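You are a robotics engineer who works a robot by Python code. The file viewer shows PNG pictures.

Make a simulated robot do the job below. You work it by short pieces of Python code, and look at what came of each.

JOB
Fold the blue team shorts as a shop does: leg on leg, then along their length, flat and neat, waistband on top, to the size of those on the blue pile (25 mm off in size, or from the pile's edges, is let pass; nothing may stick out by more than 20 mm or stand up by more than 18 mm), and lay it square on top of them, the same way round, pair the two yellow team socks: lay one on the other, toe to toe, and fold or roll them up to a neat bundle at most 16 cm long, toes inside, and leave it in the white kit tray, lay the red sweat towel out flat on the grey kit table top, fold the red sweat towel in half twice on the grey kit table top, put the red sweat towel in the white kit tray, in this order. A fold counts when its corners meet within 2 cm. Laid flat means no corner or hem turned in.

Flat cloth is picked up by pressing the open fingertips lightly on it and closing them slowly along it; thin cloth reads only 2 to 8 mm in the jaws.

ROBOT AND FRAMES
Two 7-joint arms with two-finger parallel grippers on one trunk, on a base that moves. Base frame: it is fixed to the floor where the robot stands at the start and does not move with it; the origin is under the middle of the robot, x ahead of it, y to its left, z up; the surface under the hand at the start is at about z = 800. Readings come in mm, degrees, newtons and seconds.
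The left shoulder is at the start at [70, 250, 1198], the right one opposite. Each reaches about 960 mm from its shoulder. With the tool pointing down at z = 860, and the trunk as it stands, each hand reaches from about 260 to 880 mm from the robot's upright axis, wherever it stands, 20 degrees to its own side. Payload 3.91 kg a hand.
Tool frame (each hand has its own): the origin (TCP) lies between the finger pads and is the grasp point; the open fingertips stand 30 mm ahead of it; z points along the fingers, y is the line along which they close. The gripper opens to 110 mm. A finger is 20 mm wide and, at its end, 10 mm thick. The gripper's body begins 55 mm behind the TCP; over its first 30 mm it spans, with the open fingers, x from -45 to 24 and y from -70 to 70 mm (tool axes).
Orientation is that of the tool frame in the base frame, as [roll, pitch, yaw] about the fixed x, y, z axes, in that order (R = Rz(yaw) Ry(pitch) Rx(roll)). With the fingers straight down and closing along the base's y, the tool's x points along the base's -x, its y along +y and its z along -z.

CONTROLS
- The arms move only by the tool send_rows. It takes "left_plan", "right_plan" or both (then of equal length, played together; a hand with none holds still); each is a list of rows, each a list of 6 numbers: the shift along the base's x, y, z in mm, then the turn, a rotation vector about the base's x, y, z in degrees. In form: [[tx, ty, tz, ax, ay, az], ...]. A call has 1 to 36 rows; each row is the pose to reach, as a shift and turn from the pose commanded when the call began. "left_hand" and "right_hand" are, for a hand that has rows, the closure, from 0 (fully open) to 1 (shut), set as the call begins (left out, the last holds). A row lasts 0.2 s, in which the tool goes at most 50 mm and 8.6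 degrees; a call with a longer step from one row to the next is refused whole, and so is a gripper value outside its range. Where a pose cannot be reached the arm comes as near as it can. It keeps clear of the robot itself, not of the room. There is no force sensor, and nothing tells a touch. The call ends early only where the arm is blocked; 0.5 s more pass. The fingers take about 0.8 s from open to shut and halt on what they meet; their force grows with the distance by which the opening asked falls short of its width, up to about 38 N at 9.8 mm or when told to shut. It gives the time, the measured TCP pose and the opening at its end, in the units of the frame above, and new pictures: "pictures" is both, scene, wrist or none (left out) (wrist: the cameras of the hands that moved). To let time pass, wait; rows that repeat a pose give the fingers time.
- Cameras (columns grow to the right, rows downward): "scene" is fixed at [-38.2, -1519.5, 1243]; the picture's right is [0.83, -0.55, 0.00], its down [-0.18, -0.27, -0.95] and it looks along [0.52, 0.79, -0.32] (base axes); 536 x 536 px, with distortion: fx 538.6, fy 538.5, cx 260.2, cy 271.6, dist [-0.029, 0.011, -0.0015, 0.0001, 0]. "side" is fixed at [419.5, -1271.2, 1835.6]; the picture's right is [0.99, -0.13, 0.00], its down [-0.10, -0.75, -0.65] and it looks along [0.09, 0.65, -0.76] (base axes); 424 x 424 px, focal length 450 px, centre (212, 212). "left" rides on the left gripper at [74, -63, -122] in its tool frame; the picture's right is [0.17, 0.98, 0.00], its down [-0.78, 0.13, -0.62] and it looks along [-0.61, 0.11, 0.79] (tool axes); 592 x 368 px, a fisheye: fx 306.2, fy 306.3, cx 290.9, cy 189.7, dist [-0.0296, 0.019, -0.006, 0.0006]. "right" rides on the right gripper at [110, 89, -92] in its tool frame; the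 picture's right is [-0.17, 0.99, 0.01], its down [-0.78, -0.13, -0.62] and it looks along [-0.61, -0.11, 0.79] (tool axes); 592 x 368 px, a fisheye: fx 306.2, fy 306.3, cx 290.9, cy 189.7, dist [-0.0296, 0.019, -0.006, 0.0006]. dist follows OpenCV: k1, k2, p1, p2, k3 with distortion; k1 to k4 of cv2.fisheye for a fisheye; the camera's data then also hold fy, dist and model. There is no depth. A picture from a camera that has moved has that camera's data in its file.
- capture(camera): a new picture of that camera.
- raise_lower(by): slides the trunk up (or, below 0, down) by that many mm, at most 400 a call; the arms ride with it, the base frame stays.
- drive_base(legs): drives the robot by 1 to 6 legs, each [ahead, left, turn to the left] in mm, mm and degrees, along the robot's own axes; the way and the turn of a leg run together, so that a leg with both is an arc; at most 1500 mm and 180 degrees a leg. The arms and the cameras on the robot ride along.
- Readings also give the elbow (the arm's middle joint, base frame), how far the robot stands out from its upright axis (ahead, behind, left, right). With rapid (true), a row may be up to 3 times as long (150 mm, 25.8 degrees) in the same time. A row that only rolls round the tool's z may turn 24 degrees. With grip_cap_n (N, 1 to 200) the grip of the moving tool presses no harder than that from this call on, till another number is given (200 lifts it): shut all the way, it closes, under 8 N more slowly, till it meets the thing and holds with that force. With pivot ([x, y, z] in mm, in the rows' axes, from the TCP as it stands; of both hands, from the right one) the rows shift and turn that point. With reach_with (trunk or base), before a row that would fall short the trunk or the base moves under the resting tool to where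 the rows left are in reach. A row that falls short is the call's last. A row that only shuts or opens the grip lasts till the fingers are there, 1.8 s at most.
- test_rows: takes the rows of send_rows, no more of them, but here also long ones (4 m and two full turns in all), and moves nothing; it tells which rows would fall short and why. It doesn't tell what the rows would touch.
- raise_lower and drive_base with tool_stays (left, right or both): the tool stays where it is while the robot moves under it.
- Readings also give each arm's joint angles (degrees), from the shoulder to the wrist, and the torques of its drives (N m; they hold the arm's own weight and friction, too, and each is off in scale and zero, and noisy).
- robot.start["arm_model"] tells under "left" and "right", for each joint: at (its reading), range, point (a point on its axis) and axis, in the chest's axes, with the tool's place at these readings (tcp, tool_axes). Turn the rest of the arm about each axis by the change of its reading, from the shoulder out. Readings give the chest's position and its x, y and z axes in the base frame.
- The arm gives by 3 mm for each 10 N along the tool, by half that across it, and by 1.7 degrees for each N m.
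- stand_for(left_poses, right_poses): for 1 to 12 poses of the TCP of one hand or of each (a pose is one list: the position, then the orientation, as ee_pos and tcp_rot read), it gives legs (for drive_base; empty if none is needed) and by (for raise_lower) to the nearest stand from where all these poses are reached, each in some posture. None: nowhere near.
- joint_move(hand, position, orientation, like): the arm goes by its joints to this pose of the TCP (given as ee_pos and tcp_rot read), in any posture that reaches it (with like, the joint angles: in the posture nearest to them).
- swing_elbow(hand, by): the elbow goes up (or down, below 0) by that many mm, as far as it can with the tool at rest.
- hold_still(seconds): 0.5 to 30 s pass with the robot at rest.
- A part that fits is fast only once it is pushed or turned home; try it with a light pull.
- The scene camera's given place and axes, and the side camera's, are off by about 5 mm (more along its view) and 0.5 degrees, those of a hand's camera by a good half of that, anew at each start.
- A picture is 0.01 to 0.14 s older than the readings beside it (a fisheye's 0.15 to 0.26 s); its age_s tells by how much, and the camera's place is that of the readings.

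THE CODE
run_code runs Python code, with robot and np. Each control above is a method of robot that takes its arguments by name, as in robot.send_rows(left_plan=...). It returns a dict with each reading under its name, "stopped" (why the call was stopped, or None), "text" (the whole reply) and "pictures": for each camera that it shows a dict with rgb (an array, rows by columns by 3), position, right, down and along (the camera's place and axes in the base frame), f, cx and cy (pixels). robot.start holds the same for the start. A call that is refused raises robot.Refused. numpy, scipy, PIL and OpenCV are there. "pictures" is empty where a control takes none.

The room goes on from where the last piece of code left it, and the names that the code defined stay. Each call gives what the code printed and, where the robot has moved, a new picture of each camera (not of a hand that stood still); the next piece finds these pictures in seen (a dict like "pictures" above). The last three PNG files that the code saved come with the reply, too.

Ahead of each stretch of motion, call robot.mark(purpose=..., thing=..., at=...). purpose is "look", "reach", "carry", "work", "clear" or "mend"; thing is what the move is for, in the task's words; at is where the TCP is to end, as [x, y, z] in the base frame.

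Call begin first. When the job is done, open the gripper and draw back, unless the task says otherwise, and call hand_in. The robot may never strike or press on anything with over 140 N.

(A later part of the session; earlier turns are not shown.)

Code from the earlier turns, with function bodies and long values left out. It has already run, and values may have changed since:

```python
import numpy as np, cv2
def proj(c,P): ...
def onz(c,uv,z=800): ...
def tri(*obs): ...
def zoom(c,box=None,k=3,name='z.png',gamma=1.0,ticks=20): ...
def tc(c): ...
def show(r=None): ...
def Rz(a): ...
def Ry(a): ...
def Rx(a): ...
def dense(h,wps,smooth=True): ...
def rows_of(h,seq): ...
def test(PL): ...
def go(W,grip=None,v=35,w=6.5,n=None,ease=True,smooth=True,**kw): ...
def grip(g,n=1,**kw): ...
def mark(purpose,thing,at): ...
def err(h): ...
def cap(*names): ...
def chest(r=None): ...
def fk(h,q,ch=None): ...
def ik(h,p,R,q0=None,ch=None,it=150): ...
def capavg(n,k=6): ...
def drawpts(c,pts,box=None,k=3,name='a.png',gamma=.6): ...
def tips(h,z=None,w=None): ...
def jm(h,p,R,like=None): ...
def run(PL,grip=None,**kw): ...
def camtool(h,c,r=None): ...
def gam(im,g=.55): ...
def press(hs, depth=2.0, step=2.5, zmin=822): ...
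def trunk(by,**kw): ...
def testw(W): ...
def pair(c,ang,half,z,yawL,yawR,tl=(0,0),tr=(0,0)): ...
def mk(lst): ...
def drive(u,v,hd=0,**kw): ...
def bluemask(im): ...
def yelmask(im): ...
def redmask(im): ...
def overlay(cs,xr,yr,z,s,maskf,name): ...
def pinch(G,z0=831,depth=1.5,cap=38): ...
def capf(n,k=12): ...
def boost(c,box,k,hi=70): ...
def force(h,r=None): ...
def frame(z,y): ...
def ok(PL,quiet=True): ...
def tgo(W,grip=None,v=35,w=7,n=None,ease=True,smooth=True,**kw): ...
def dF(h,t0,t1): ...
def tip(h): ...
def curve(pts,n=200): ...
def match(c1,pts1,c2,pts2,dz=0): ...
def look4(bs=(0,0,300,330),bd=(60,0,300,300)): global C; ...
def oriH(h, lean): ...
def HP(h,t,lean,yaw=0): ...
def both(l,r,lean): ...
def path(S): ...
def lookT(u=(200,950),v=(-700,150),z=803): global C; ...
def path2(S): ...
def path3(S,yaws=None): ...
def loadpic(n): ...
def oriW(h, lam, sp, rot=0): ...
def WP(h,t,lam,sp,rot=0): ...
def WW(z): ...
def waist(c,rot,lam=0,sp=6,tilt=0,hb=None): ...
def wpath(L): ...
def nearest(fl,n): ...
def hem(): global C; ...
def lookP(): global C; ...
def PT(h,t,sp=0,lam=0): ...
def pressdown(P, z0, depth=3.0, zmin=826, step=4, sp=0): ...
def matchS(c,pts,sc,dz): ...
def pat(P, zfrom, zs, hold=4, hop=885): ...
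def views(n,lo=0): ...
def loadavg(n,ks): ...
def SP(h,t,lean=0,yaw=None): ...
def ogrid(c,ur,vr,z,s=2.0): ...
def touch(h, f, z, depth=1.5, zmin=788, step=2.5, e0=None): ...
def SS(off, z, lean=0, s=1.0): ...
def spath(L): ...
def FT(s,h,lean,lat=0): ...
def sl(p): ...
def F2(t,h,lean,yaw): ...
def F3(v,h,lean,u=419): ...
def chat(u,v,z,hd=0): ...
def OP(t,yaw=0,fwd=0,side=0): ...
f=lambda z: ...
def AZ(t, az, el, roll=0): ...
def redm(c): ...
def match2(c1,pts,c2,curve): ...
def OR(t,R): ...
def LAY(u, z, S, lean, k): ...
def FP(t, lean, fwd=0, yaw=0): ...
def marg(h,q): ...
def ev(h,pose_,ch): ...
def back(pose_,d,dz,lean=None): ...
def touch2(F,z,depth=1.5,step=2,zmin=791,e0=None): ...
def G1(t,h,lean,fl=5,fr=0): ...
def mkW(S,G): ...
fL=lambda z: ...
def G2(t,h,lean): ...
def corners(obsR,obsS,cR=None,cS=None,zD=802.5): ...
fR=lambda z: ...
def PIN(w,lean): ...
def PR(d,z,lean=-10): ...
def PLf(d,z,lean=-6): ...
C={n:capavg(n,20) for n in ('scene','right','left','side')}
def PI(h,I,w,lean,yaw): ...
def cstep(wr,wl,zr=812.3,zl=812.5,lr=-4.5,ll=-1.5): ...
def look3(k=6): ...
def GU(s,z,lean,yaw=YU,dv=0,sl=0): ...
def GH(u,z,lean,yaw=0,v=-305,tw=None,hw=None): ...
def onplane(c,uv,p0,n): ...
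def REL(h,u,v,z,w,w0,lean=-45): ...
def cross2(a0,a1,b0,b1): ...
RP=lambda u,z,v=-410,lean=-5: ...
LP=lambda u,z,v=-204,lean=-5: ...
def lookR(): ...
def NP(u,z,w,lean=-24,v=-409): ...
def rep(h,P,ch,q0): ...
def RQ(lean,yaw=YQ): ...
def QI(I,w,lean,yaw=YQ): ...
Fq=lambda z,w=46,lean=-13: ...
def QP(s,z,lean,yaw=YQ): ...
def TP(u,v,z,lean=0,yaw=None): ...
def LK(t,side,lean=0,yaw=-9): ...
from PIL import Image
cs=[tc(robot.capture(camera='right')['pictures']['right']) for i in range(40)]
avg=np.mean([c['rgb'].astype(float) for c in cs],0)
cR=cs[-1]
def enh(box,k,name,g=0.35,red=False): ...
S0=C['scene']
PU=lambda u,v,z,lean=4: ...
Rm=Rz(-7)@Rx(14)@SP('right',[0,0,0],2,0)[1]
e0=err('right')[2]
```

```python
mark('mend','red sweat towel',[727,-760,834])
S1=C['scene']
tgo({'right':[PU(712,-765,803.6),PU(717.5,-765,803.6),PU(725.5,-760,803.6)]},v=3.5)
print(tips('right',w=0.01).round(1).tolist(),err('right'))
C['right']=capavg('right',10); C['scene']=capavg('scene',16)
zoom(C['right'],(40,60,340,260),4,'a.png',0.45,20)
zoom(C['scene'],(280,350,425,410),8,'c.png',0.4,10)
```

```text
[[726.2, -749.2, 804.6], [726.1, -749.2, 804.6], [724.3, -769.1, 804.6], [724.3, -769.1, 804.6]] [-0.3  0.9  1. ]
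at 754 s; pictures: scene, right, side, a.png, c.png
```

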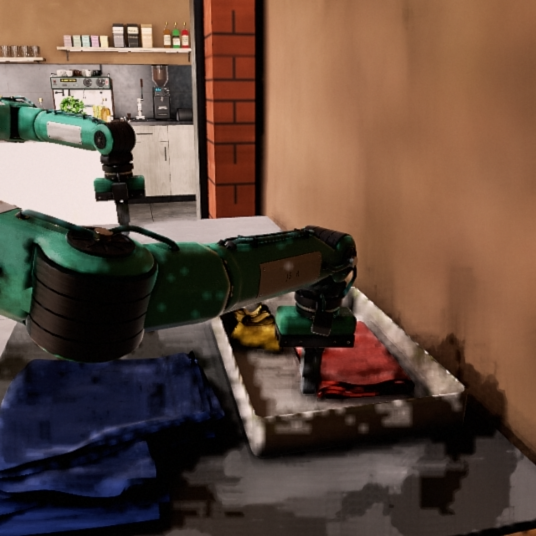

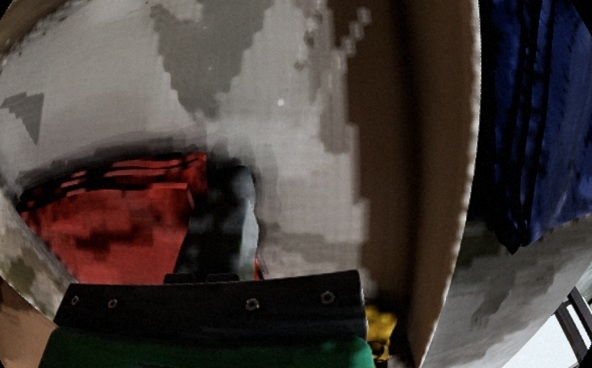

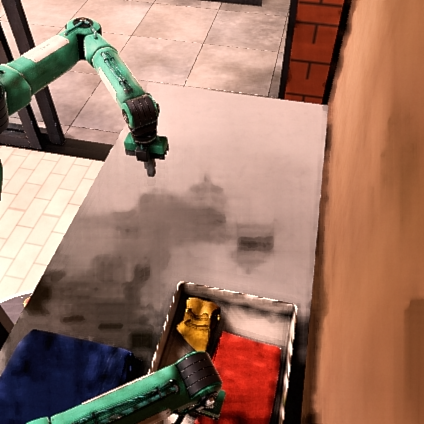

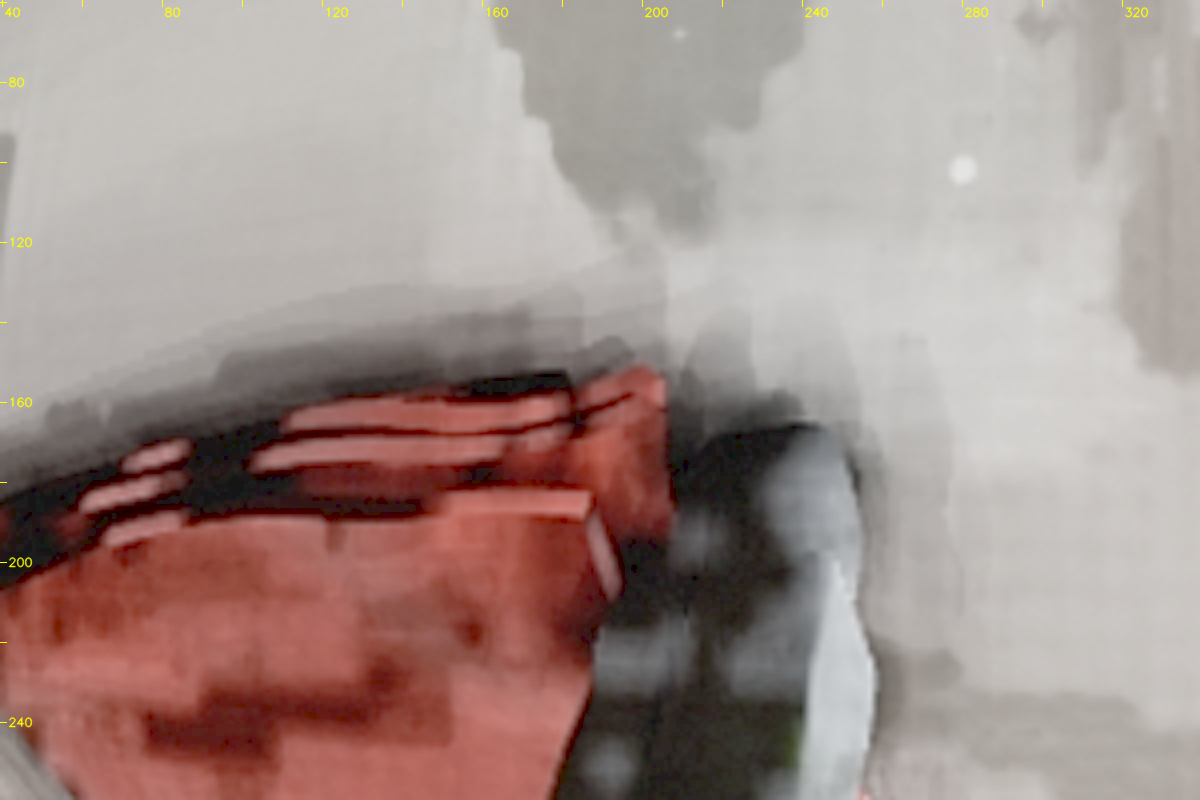

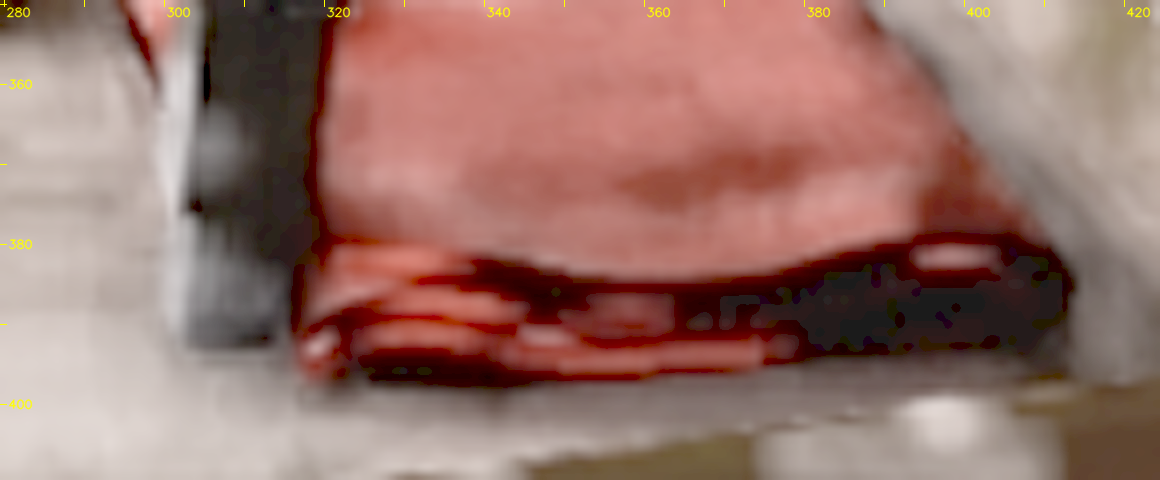

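```python
cs=[tc(robot.capture(camera='right')['pictures']['right']) for i in range(30)]
avg=np.mean([c['rgb'].astype(float) for c in cs],0); cR=cs[-1]
enh((130,135,225,200),11,'a.png',0.35)
zoom(C['scene'],(305,372,360,405),20,'c.png',0.4,5)
for nm,a,zs in (('D',(181,155),(805.5,808)),('A',(203,153),(805.5,808)),('B',(204,159),(810,813)),('C',(187,185),(828,834))):
    print(nm,[(np.ravel(onz(cR,a,z)).round(1).tolist(),np.ravel(proj(C['scene'],np.ravel(onz(cR,a,z)))).round(1).tolist()) for z in zs])
```

```text
D [([748.2, -787.3, 805.5], [328.8, 401.3]), ([747.0, -788.5, 808.0], [328.4, 400.4])]
A [([735.8, -784.3, 805.5], [320.2, 401.3]), ([734.8, -785.5, 808.0], [319.9, 400.3])]
B [([735.0, -782.9, 810.0], [319.5, 398.2]), ([733.7, -784.4, 813.0], [319.1, 397.1])]
C [([742.1, -781.2, 828.0], [324.1, 386.4]), ([738.9, -784.8, 834.0], [323.0, 384.4])]
at 754 s; pictures: a.png, c.png
```

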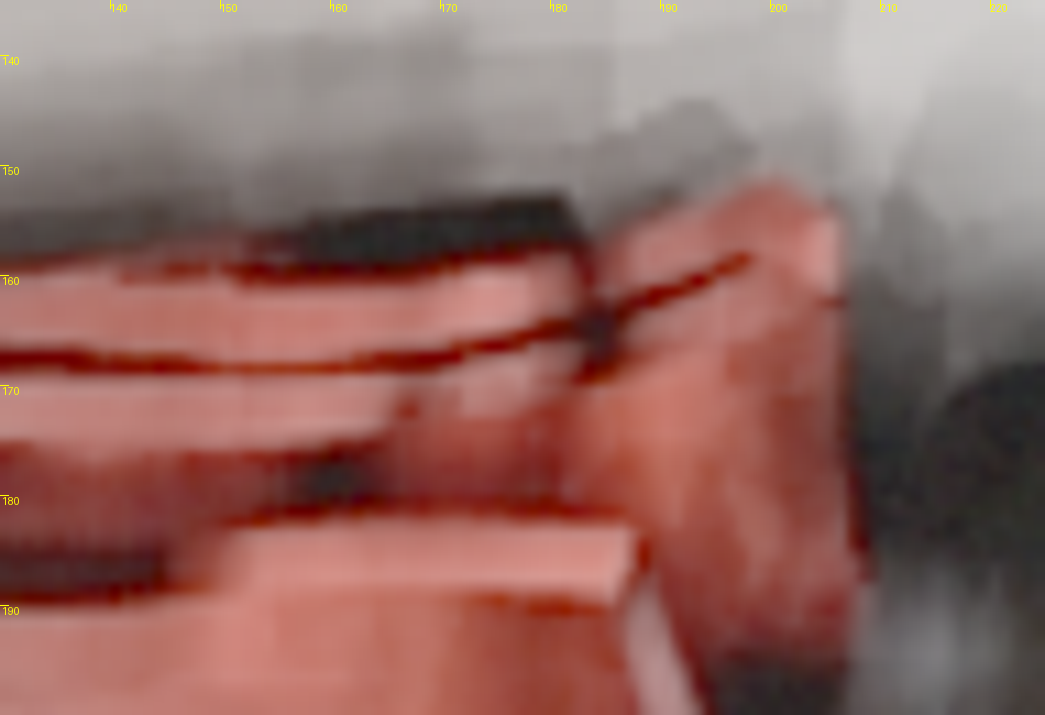

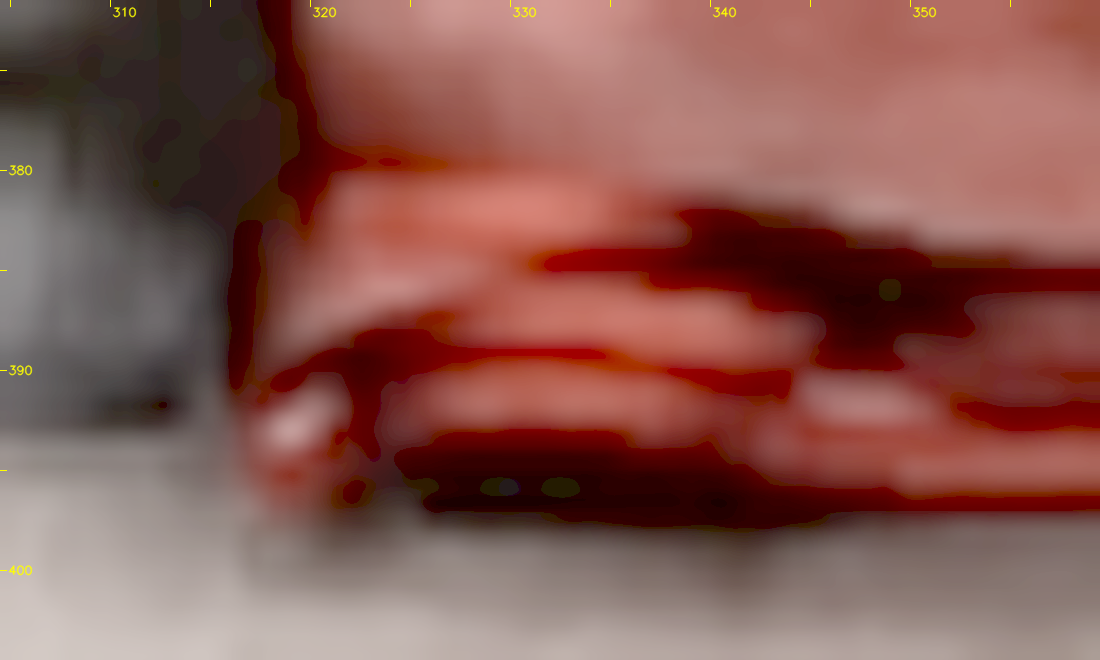

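```python
def NQ(u,v,z,w,lean,yaw=-5.5):
    d=Rz(yaw)@np.array([1.,0,0]); n=d*np.cos(np.radians(lean))+np.array([0,0,np.sin(np.radians(-lean))]); return SP('right',np.array([u,v,z])+n*w/2,lean,yaw)
mark('mend','red sweat towel',[745,-770,872])
tgo({'right':[PU(731,-760.5,803.6)]},v=3.5)
tgo({'right':[PU(729,-760.5,806),PU(727,-762,825,0),NQ(728,-768,846,0,-8)]},v=9)
print(tips('right',w=0.01).round(1).tolist(),err('right'))
cs=[tc(robot.capture(camera='right')['pictures']['right']) for i in range(20)]
avg=np.mean([c['rgb'].astype(float) for c in cs],0); cR=cs[-1]; C['scene']=capavg('scene',16)
enh((60,90,280,230),5,'a.png',0.4)
zoom(C['scene'],(280,350,425,410),8,'c.png',0.4,10)
```

```text
[[728.5, -757.9, 846.5], [728.5, -757.9, 846.5], [726.5, -777.8, 846.5], [726.5, -777.8, 846.5]] [-0.4  0.1  0.5]
at 757 s; pictures: scene, right, side, a.png, c.png
```

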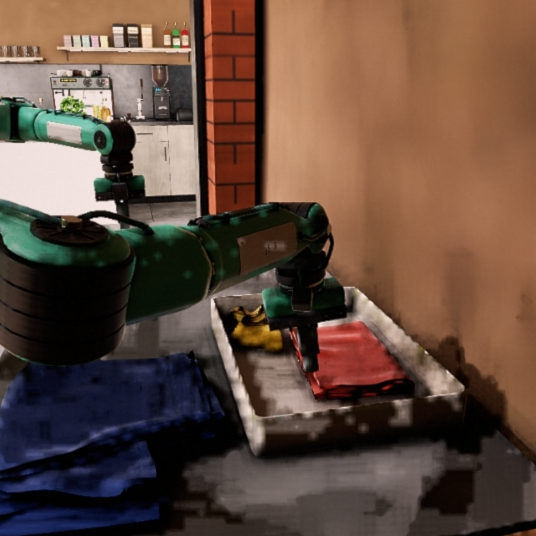

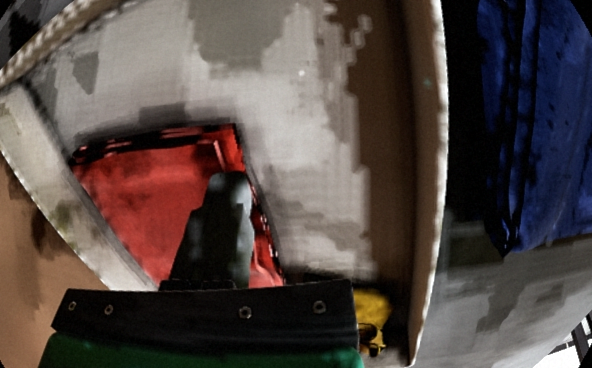

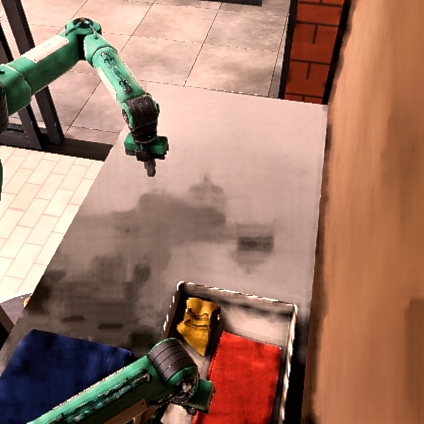

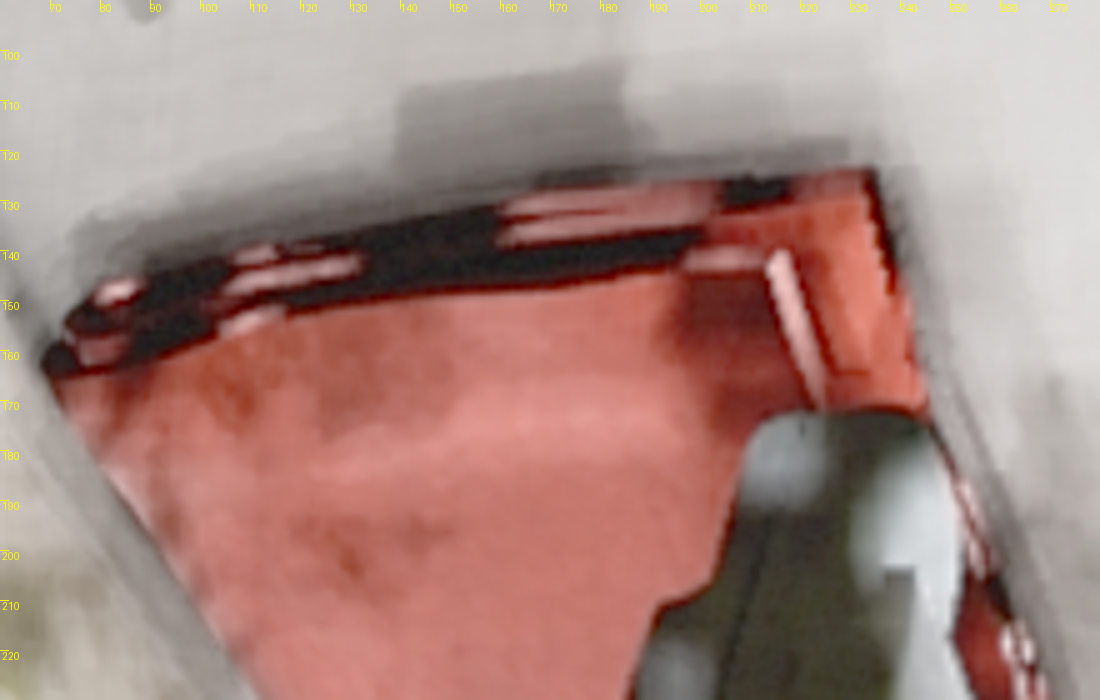

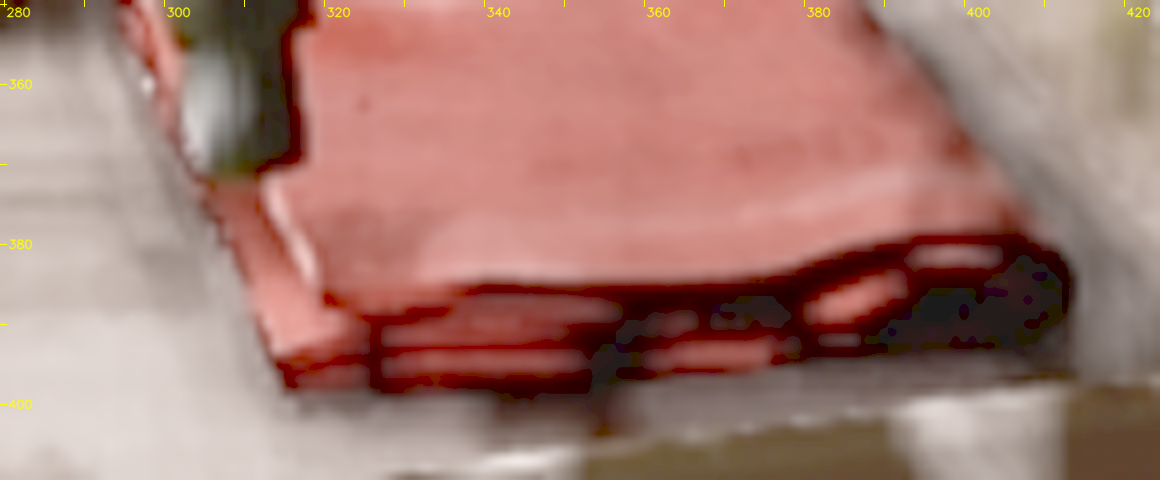

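```python
for nm,a,z in (('A',(234,125),805.5),('B',(232,130),811),('Bedge',(243,165),811),('C',(215,141),823)): print(nm,np.ravel(onz(cR,a,z)).round(1))
mark('mend','red sweat towel',[742,-773,840])
VQ=-771
tgo({'right':[NQ(720,VQ,830,30,-18),NQ(723,VQ,813,30,-24),NQ(728,VQ,806.8,30,-24)]},grip={'right':30},v=7)
print(err('right'),tips('right').round(1).tolist(),C['right']['position'])
def lookT():
    global avg,cR
    cs=[tc(robot.capture(camera='right')['pictures']['right']) for i in range(14)]
    avg=np.mean([c['rgb'].astype(float) for c in cs],0); cR=cs[-1]; C['scene']=capavg('scene',16)
    enh((80,90,330,240),4,'a.png',0.4); zoom(C['scene'],(280,350,425,410),8,'c.png',0.4,10); print('cam',cR['position'].round(0))
lookT()
```

```text
A [ 731.9 -788.6  805.5]
B [ 731.9 -787.7  811. ]
Bedge [ 734.3 -760.3  811. ]
C [ 739.7 -788.3  823. ]
[-0.2  0.8  0.7] [[756.0, -762.8, 819.7], [728.8, -760.3, 807.5], [754.1, -782.7, 819.7], [726.9, -780.2, 807.5]] [ 678.4 -852.8  947.7]
cam [ 633. -859.  922.]
at 758 s; pictures: scene, right, side, a.png, c.png
```

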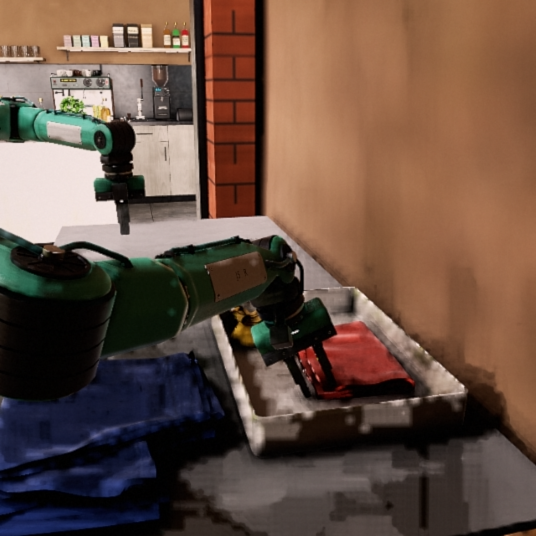

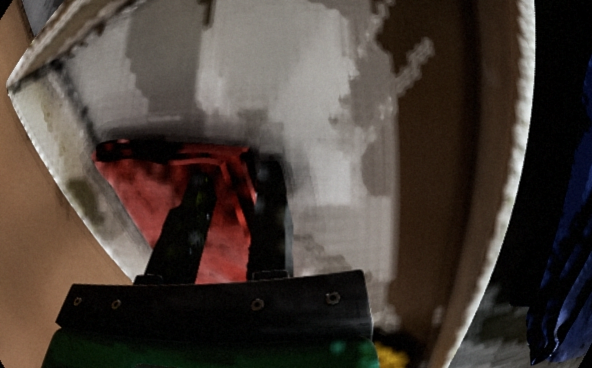

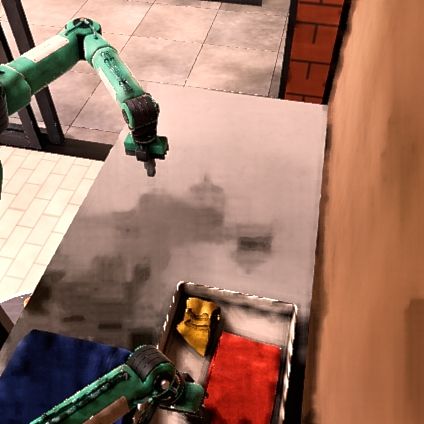

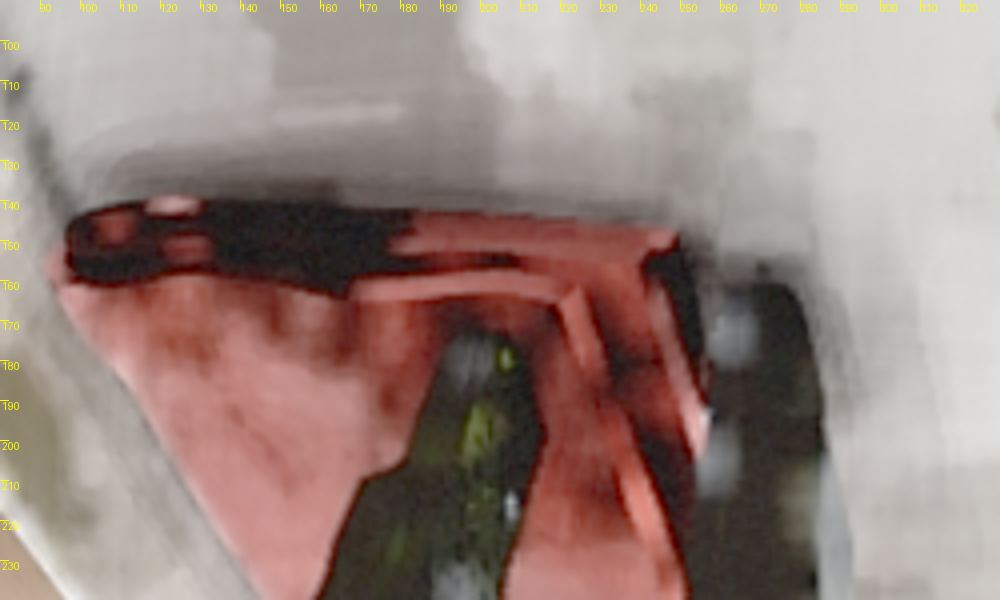

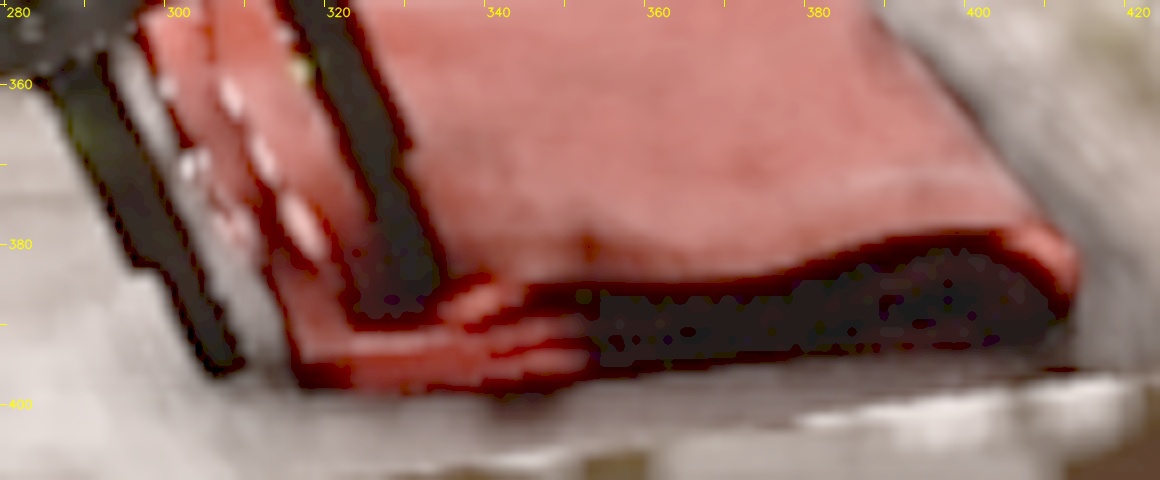

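```python
import inspect
lookT()
print(tip('right'), err('right'))
```

```text
cam [ 633. -859.  922.]
[ 741.6 -772.3  812.9] [-0.2  0.8  0.7]
at 758 s; pictures: a.png, c.png
```

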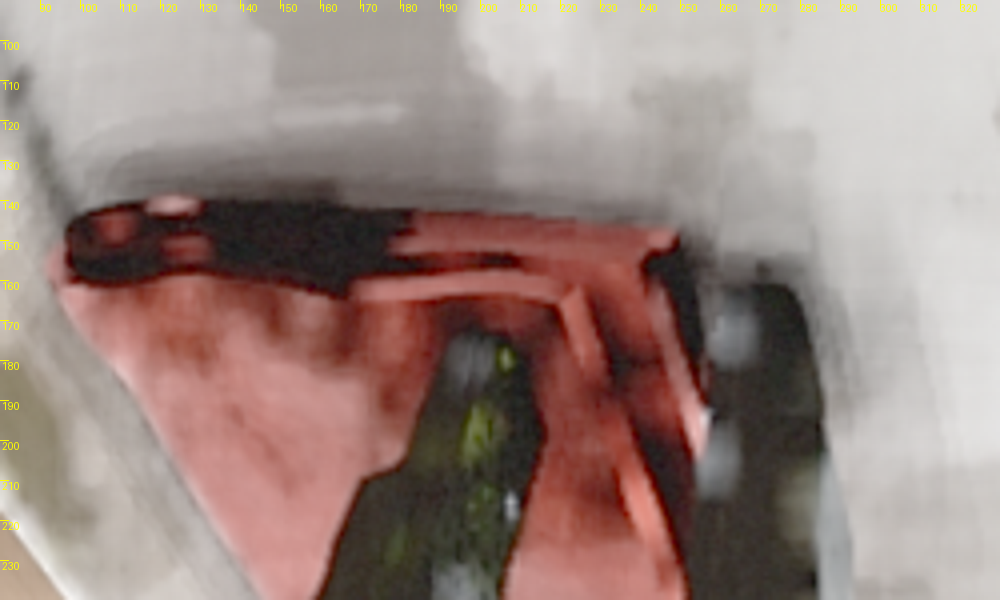

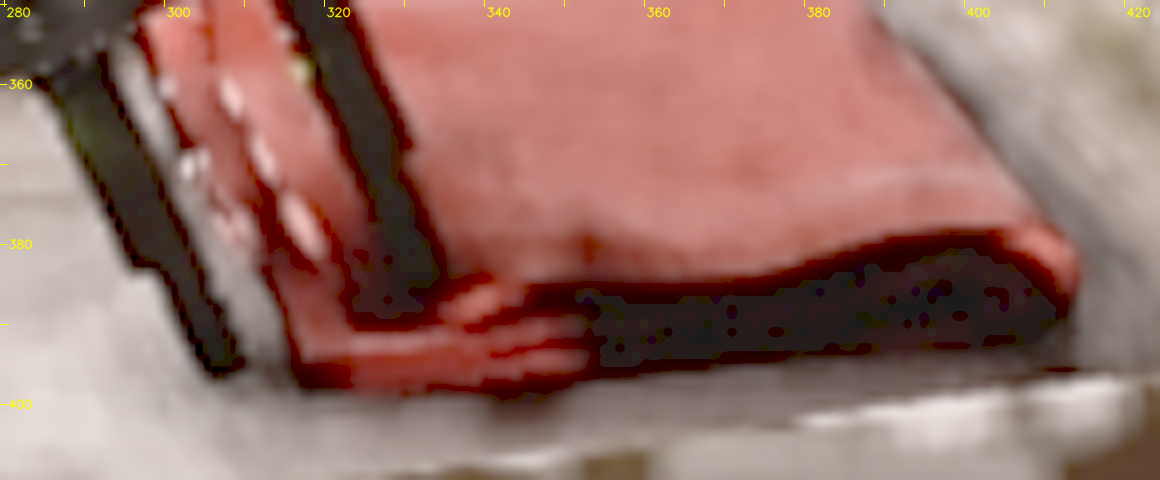

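```python
mark('mend','red sweat towel',[752,-772,813])
tgo({'right':[NQ(738,VQ,806.8,30,-24)]},v=3.5)
lookT(); print(tip('right'),err('right'))
```

```text
cam [ 642. -860.  922.]
[ 751.6 -772.3  812.9] [-0.9  0.4  0.4]
at 760 s; pictures: scene, right, side, a.png, c.png
```

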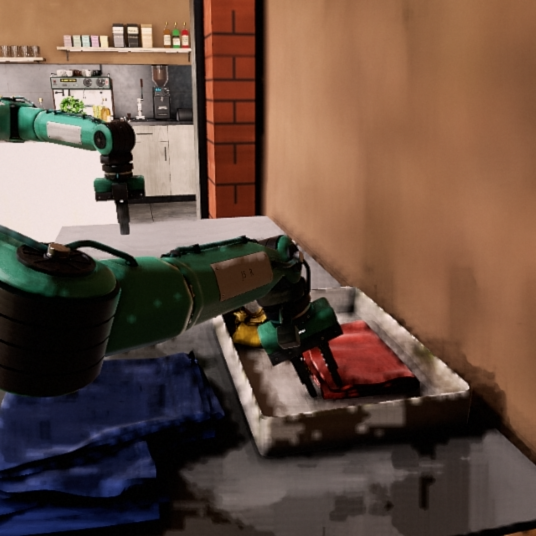

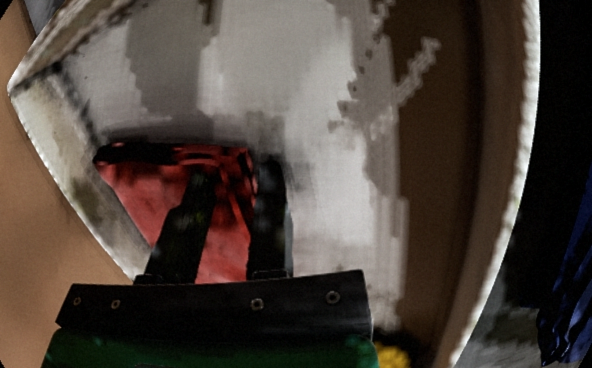

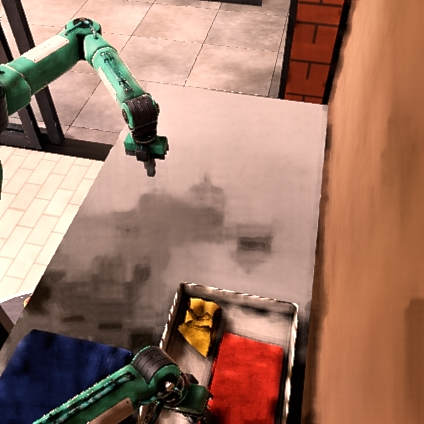

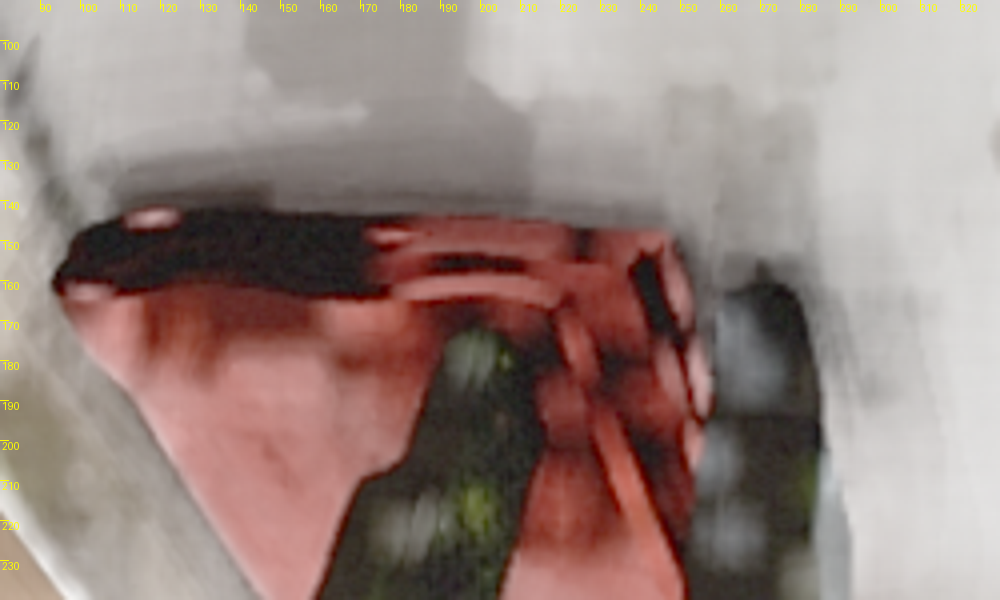

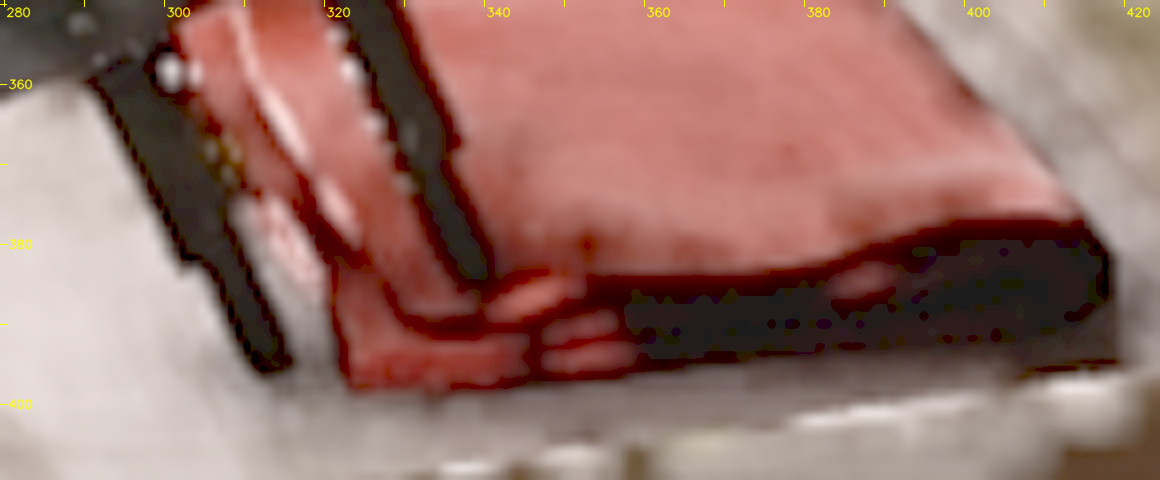

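```python
for p,z in (((249,149),808),((249,149),810),((225,148),805),((225,148),808),((220,163),818),((243,152),812),((93,159),820),((110,141),804),((256,163),807)):
    print(p,z,onz(cR,p,z).round(1))
enh((160,125,290,205),8,'a.png',0.45)
enh((160,125,290,205),8,'b.png',0.45,red=True)
zoom(C['scene'],(305,370,375,405),16,'c.png',0.35,5)
```

```text
(249, 149) 808 [[ 739.8 -791.   808. ]]
(249, 149) 810 [[ 738.1 -792.2  810. ]]
(225, 148) 805 [[ 759.2 -790.4  805. ]]
(225, 148) 808 [[ 756.3 -792.2  808. ]]
(220, 163) 818 [[ 754.4 -788.7  818. ]]
(243, 152) 812 [[ 741.  -791.7  812. ]]
(93, 159) 820 [[ 907.9 -796.6  820. ]]
(110, 141) 804 [[ 890.2 -803.9  804. ]]
(256, 163) 807 [[ 739.5 -781.3  807. ]]
at 760 s; pictures: a.png, b.png, c.png
```

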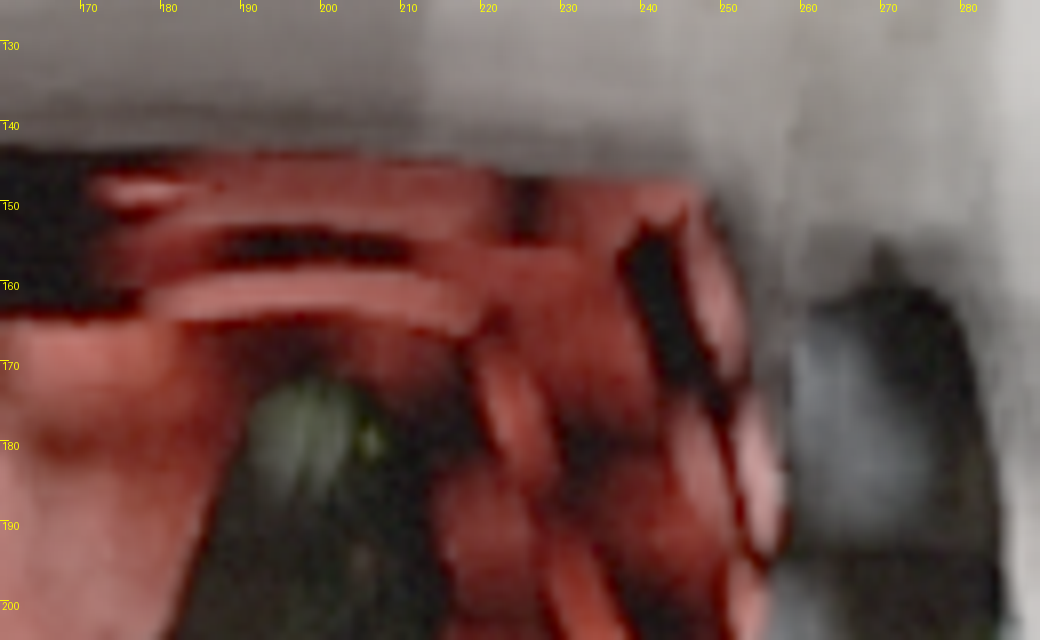

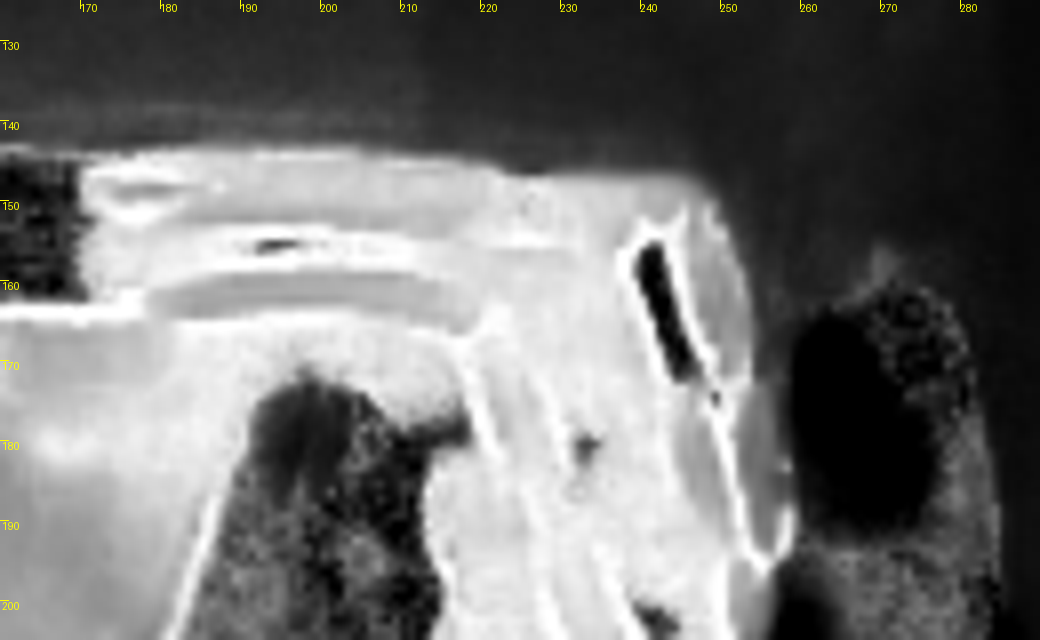

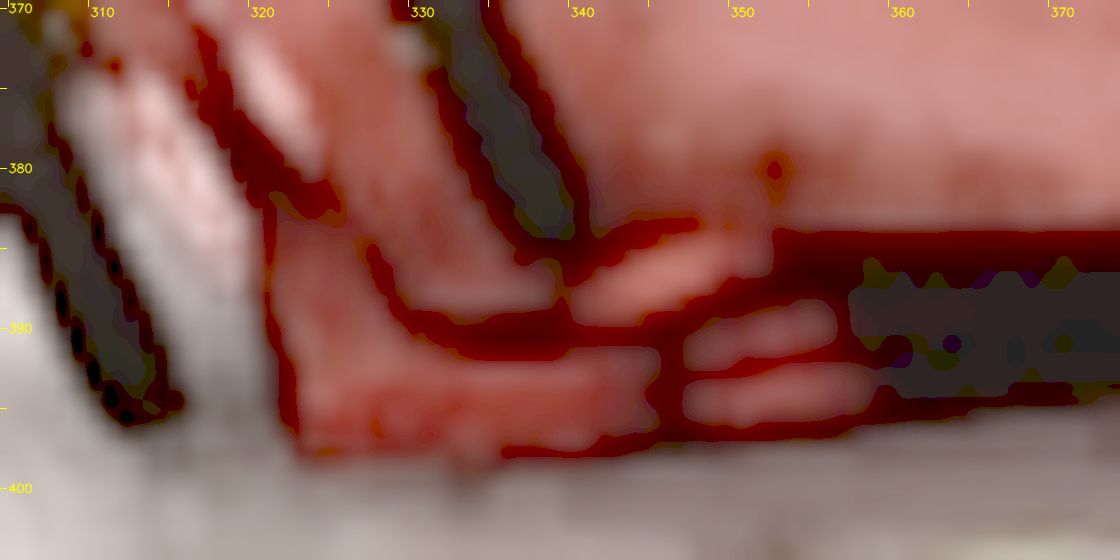

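```python
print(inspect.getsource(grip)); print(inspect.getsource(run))
mark('mend','red sweat towel',[752,-772,813])
tgo({'right':[NQ(742.3,VQ,808.2,21,-25)]},grip={'right':21},n=3)
lookT(); print(tip('right'),err('right'))
enh((160,125,290,205),8,'b.png',0.45)
```

```text
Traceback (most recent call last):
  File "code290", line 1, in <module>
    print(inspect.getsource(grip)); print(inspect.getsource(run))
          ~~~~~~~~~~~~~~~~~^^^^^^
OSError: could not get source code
at 760 s; pictures: none, as the robot has not moved
```

```python
import dis
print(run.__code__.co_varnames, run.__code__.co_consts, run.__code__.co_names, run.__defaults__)
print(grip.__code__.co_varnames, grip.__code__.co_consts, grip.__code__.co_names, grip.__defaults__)
dis.dis(run)
```

```text
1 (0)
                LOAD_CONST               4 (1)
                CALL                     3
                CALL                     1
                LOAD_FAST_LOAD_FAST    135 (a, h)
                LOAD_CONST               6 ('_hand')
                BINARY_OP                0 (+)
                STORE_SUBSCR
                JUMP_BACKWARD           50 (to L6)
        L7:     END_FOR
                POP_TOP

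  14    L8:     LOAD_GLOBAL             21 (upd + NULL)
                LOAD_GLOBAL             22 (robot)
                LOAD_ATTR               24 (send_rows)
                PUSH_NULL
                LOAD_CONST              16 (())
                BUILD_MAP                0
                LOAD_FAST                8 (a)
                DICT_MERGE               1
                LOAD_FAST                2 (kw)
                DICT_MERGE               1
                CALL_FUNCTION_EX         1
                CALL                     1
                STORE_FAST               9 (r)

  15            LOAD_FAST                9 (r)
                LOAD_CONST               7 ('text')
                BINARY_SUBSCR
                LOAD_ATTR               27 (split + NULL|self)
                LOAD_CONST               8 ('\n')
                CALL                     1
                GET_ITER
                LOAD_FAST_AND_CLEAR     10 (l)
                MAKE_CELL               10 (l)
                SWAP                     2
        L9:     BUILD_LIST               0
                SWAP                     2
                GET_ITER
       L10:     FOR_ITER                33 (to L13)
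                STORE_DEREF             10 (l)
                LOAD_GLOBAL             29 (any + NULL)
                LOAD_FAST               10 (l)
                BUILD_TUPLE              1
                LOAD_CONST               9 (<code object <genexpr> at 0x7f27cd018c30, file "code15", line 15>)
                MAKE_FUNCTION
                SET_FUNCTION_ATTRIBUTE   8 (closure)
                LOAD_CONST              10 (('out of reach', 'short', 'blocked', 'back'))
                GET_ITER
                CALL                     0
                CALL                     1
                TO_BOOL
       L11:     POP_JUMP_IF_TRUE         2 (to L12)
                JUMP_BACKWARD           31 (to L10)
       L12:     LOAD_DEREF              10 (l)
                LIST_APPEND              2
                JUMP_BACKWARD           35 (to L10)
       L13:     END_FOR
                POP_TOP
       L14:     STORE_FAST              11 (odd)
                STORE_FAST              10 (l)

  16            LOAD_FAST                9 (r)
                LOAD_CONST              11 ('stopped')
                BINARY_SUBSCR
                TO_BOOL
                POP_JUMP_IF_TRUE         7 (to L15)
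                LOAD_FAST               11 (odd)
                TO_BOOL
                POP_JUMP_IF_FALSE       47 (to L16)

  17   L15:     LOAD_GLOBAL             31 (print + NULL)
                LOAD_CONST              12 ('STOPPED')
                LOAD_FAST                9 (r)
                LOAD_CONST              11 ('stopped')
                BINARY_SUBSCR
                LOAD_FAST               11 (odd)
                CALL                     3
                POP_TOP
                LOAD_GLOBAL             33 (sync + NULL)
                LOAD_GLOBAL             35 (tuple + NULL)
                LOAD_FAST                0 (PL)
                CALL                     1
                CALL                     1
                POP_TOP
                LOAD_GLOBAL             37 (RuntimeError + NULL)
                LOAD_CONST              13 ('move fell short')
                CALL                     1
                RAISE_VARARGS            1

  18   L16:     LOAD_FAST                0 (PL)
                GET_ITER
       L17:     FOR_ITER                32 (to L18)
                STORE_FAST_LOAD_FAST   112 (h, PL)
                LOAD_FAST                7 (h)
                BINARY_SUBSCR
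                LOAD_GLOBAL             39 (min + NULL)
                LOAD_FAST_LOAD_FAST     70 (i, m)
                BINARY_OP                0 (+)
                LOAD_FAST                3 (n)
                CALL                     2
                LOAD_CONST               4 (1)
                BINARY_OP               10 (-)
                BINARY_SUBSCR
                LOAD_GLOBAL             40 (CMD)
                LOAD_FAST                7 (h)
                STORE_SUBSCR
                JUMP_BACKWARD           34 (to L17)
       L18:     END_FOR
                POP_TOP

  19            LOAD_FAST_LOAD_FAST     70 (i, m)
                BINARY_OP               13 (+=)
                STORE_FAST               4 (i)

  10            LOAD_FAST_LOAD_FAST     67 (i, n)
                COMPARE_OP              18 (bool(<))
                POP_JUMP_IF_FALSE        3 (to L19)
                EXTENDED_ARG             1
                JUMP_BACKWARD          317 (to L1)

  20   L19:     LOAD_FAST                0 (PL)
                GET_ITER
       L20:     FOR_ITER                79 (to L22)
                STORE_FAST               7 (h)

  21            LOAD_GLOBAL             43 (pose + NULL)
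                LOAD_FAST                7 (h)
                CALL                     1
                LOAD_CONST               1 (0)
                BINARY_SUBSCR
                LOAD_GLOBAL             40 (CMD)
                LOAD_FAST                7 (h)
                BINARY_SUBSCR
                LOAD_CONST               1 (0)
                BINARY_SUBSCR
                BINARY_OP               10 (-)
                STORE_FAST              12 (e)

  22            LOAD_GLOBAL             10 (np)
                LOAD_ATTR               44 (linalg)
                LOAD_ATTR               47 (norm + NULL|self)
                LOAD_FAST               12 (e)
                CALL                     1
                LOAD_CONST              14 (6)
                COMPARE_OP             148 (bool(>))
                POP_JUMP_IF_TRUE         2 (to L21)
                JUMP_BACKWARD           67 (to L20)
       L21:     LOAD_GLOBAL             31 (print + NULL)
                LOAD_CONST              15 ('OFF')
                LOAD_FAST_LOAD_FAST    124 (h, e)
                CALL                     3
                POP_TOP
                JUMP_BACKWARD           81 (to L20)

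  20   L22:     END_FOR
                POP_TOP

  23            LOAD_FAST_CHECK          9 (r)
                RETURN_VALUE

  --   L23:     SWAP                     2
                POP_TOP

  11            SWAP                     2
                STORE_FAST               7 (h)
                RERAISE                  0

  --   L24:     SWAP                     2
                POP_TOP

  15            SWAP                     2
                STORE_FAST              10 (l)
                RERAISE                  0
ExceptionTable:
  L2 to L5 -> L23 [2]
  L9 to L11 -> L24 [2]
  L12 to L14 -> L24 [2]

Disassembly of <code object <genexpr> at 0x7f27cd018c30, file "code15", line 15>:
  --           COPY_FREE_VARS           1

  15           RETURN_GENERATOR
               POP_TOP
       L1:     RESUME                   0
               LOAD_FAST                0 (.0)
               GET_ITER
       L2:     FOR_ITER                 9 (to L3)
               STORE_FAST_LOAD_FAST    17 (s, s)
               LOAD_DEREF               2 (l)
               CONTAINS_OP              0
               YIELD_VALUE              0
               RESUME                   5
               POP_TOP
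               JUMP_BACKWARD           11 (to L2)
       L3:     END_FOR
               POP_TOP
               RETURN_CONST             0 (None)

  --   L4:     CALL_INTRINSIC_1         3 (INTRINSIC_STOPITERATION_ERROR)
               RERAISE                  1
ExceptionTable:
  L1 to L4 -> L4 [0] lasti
at 760 s; pictures: none, as the robot has not moved
```

```python
mark('mend','red sweat towel',[752,-772,813])
tgo({'right':[NQ(742.3,VQ,808.2,21,-25)]},grip={'right':21},n=3)
lookT(); print(tip('right'),err('right'))
enh((160,125,290,205),8,'b.png',0.45)
```

```text
cam [ 642. -859.  921.]
[ 751.8 -771.9  812.6] [0.1 0.4 0.8]
at 761 s; pictures: scene, right, side, a.png, c.png, b.png
```

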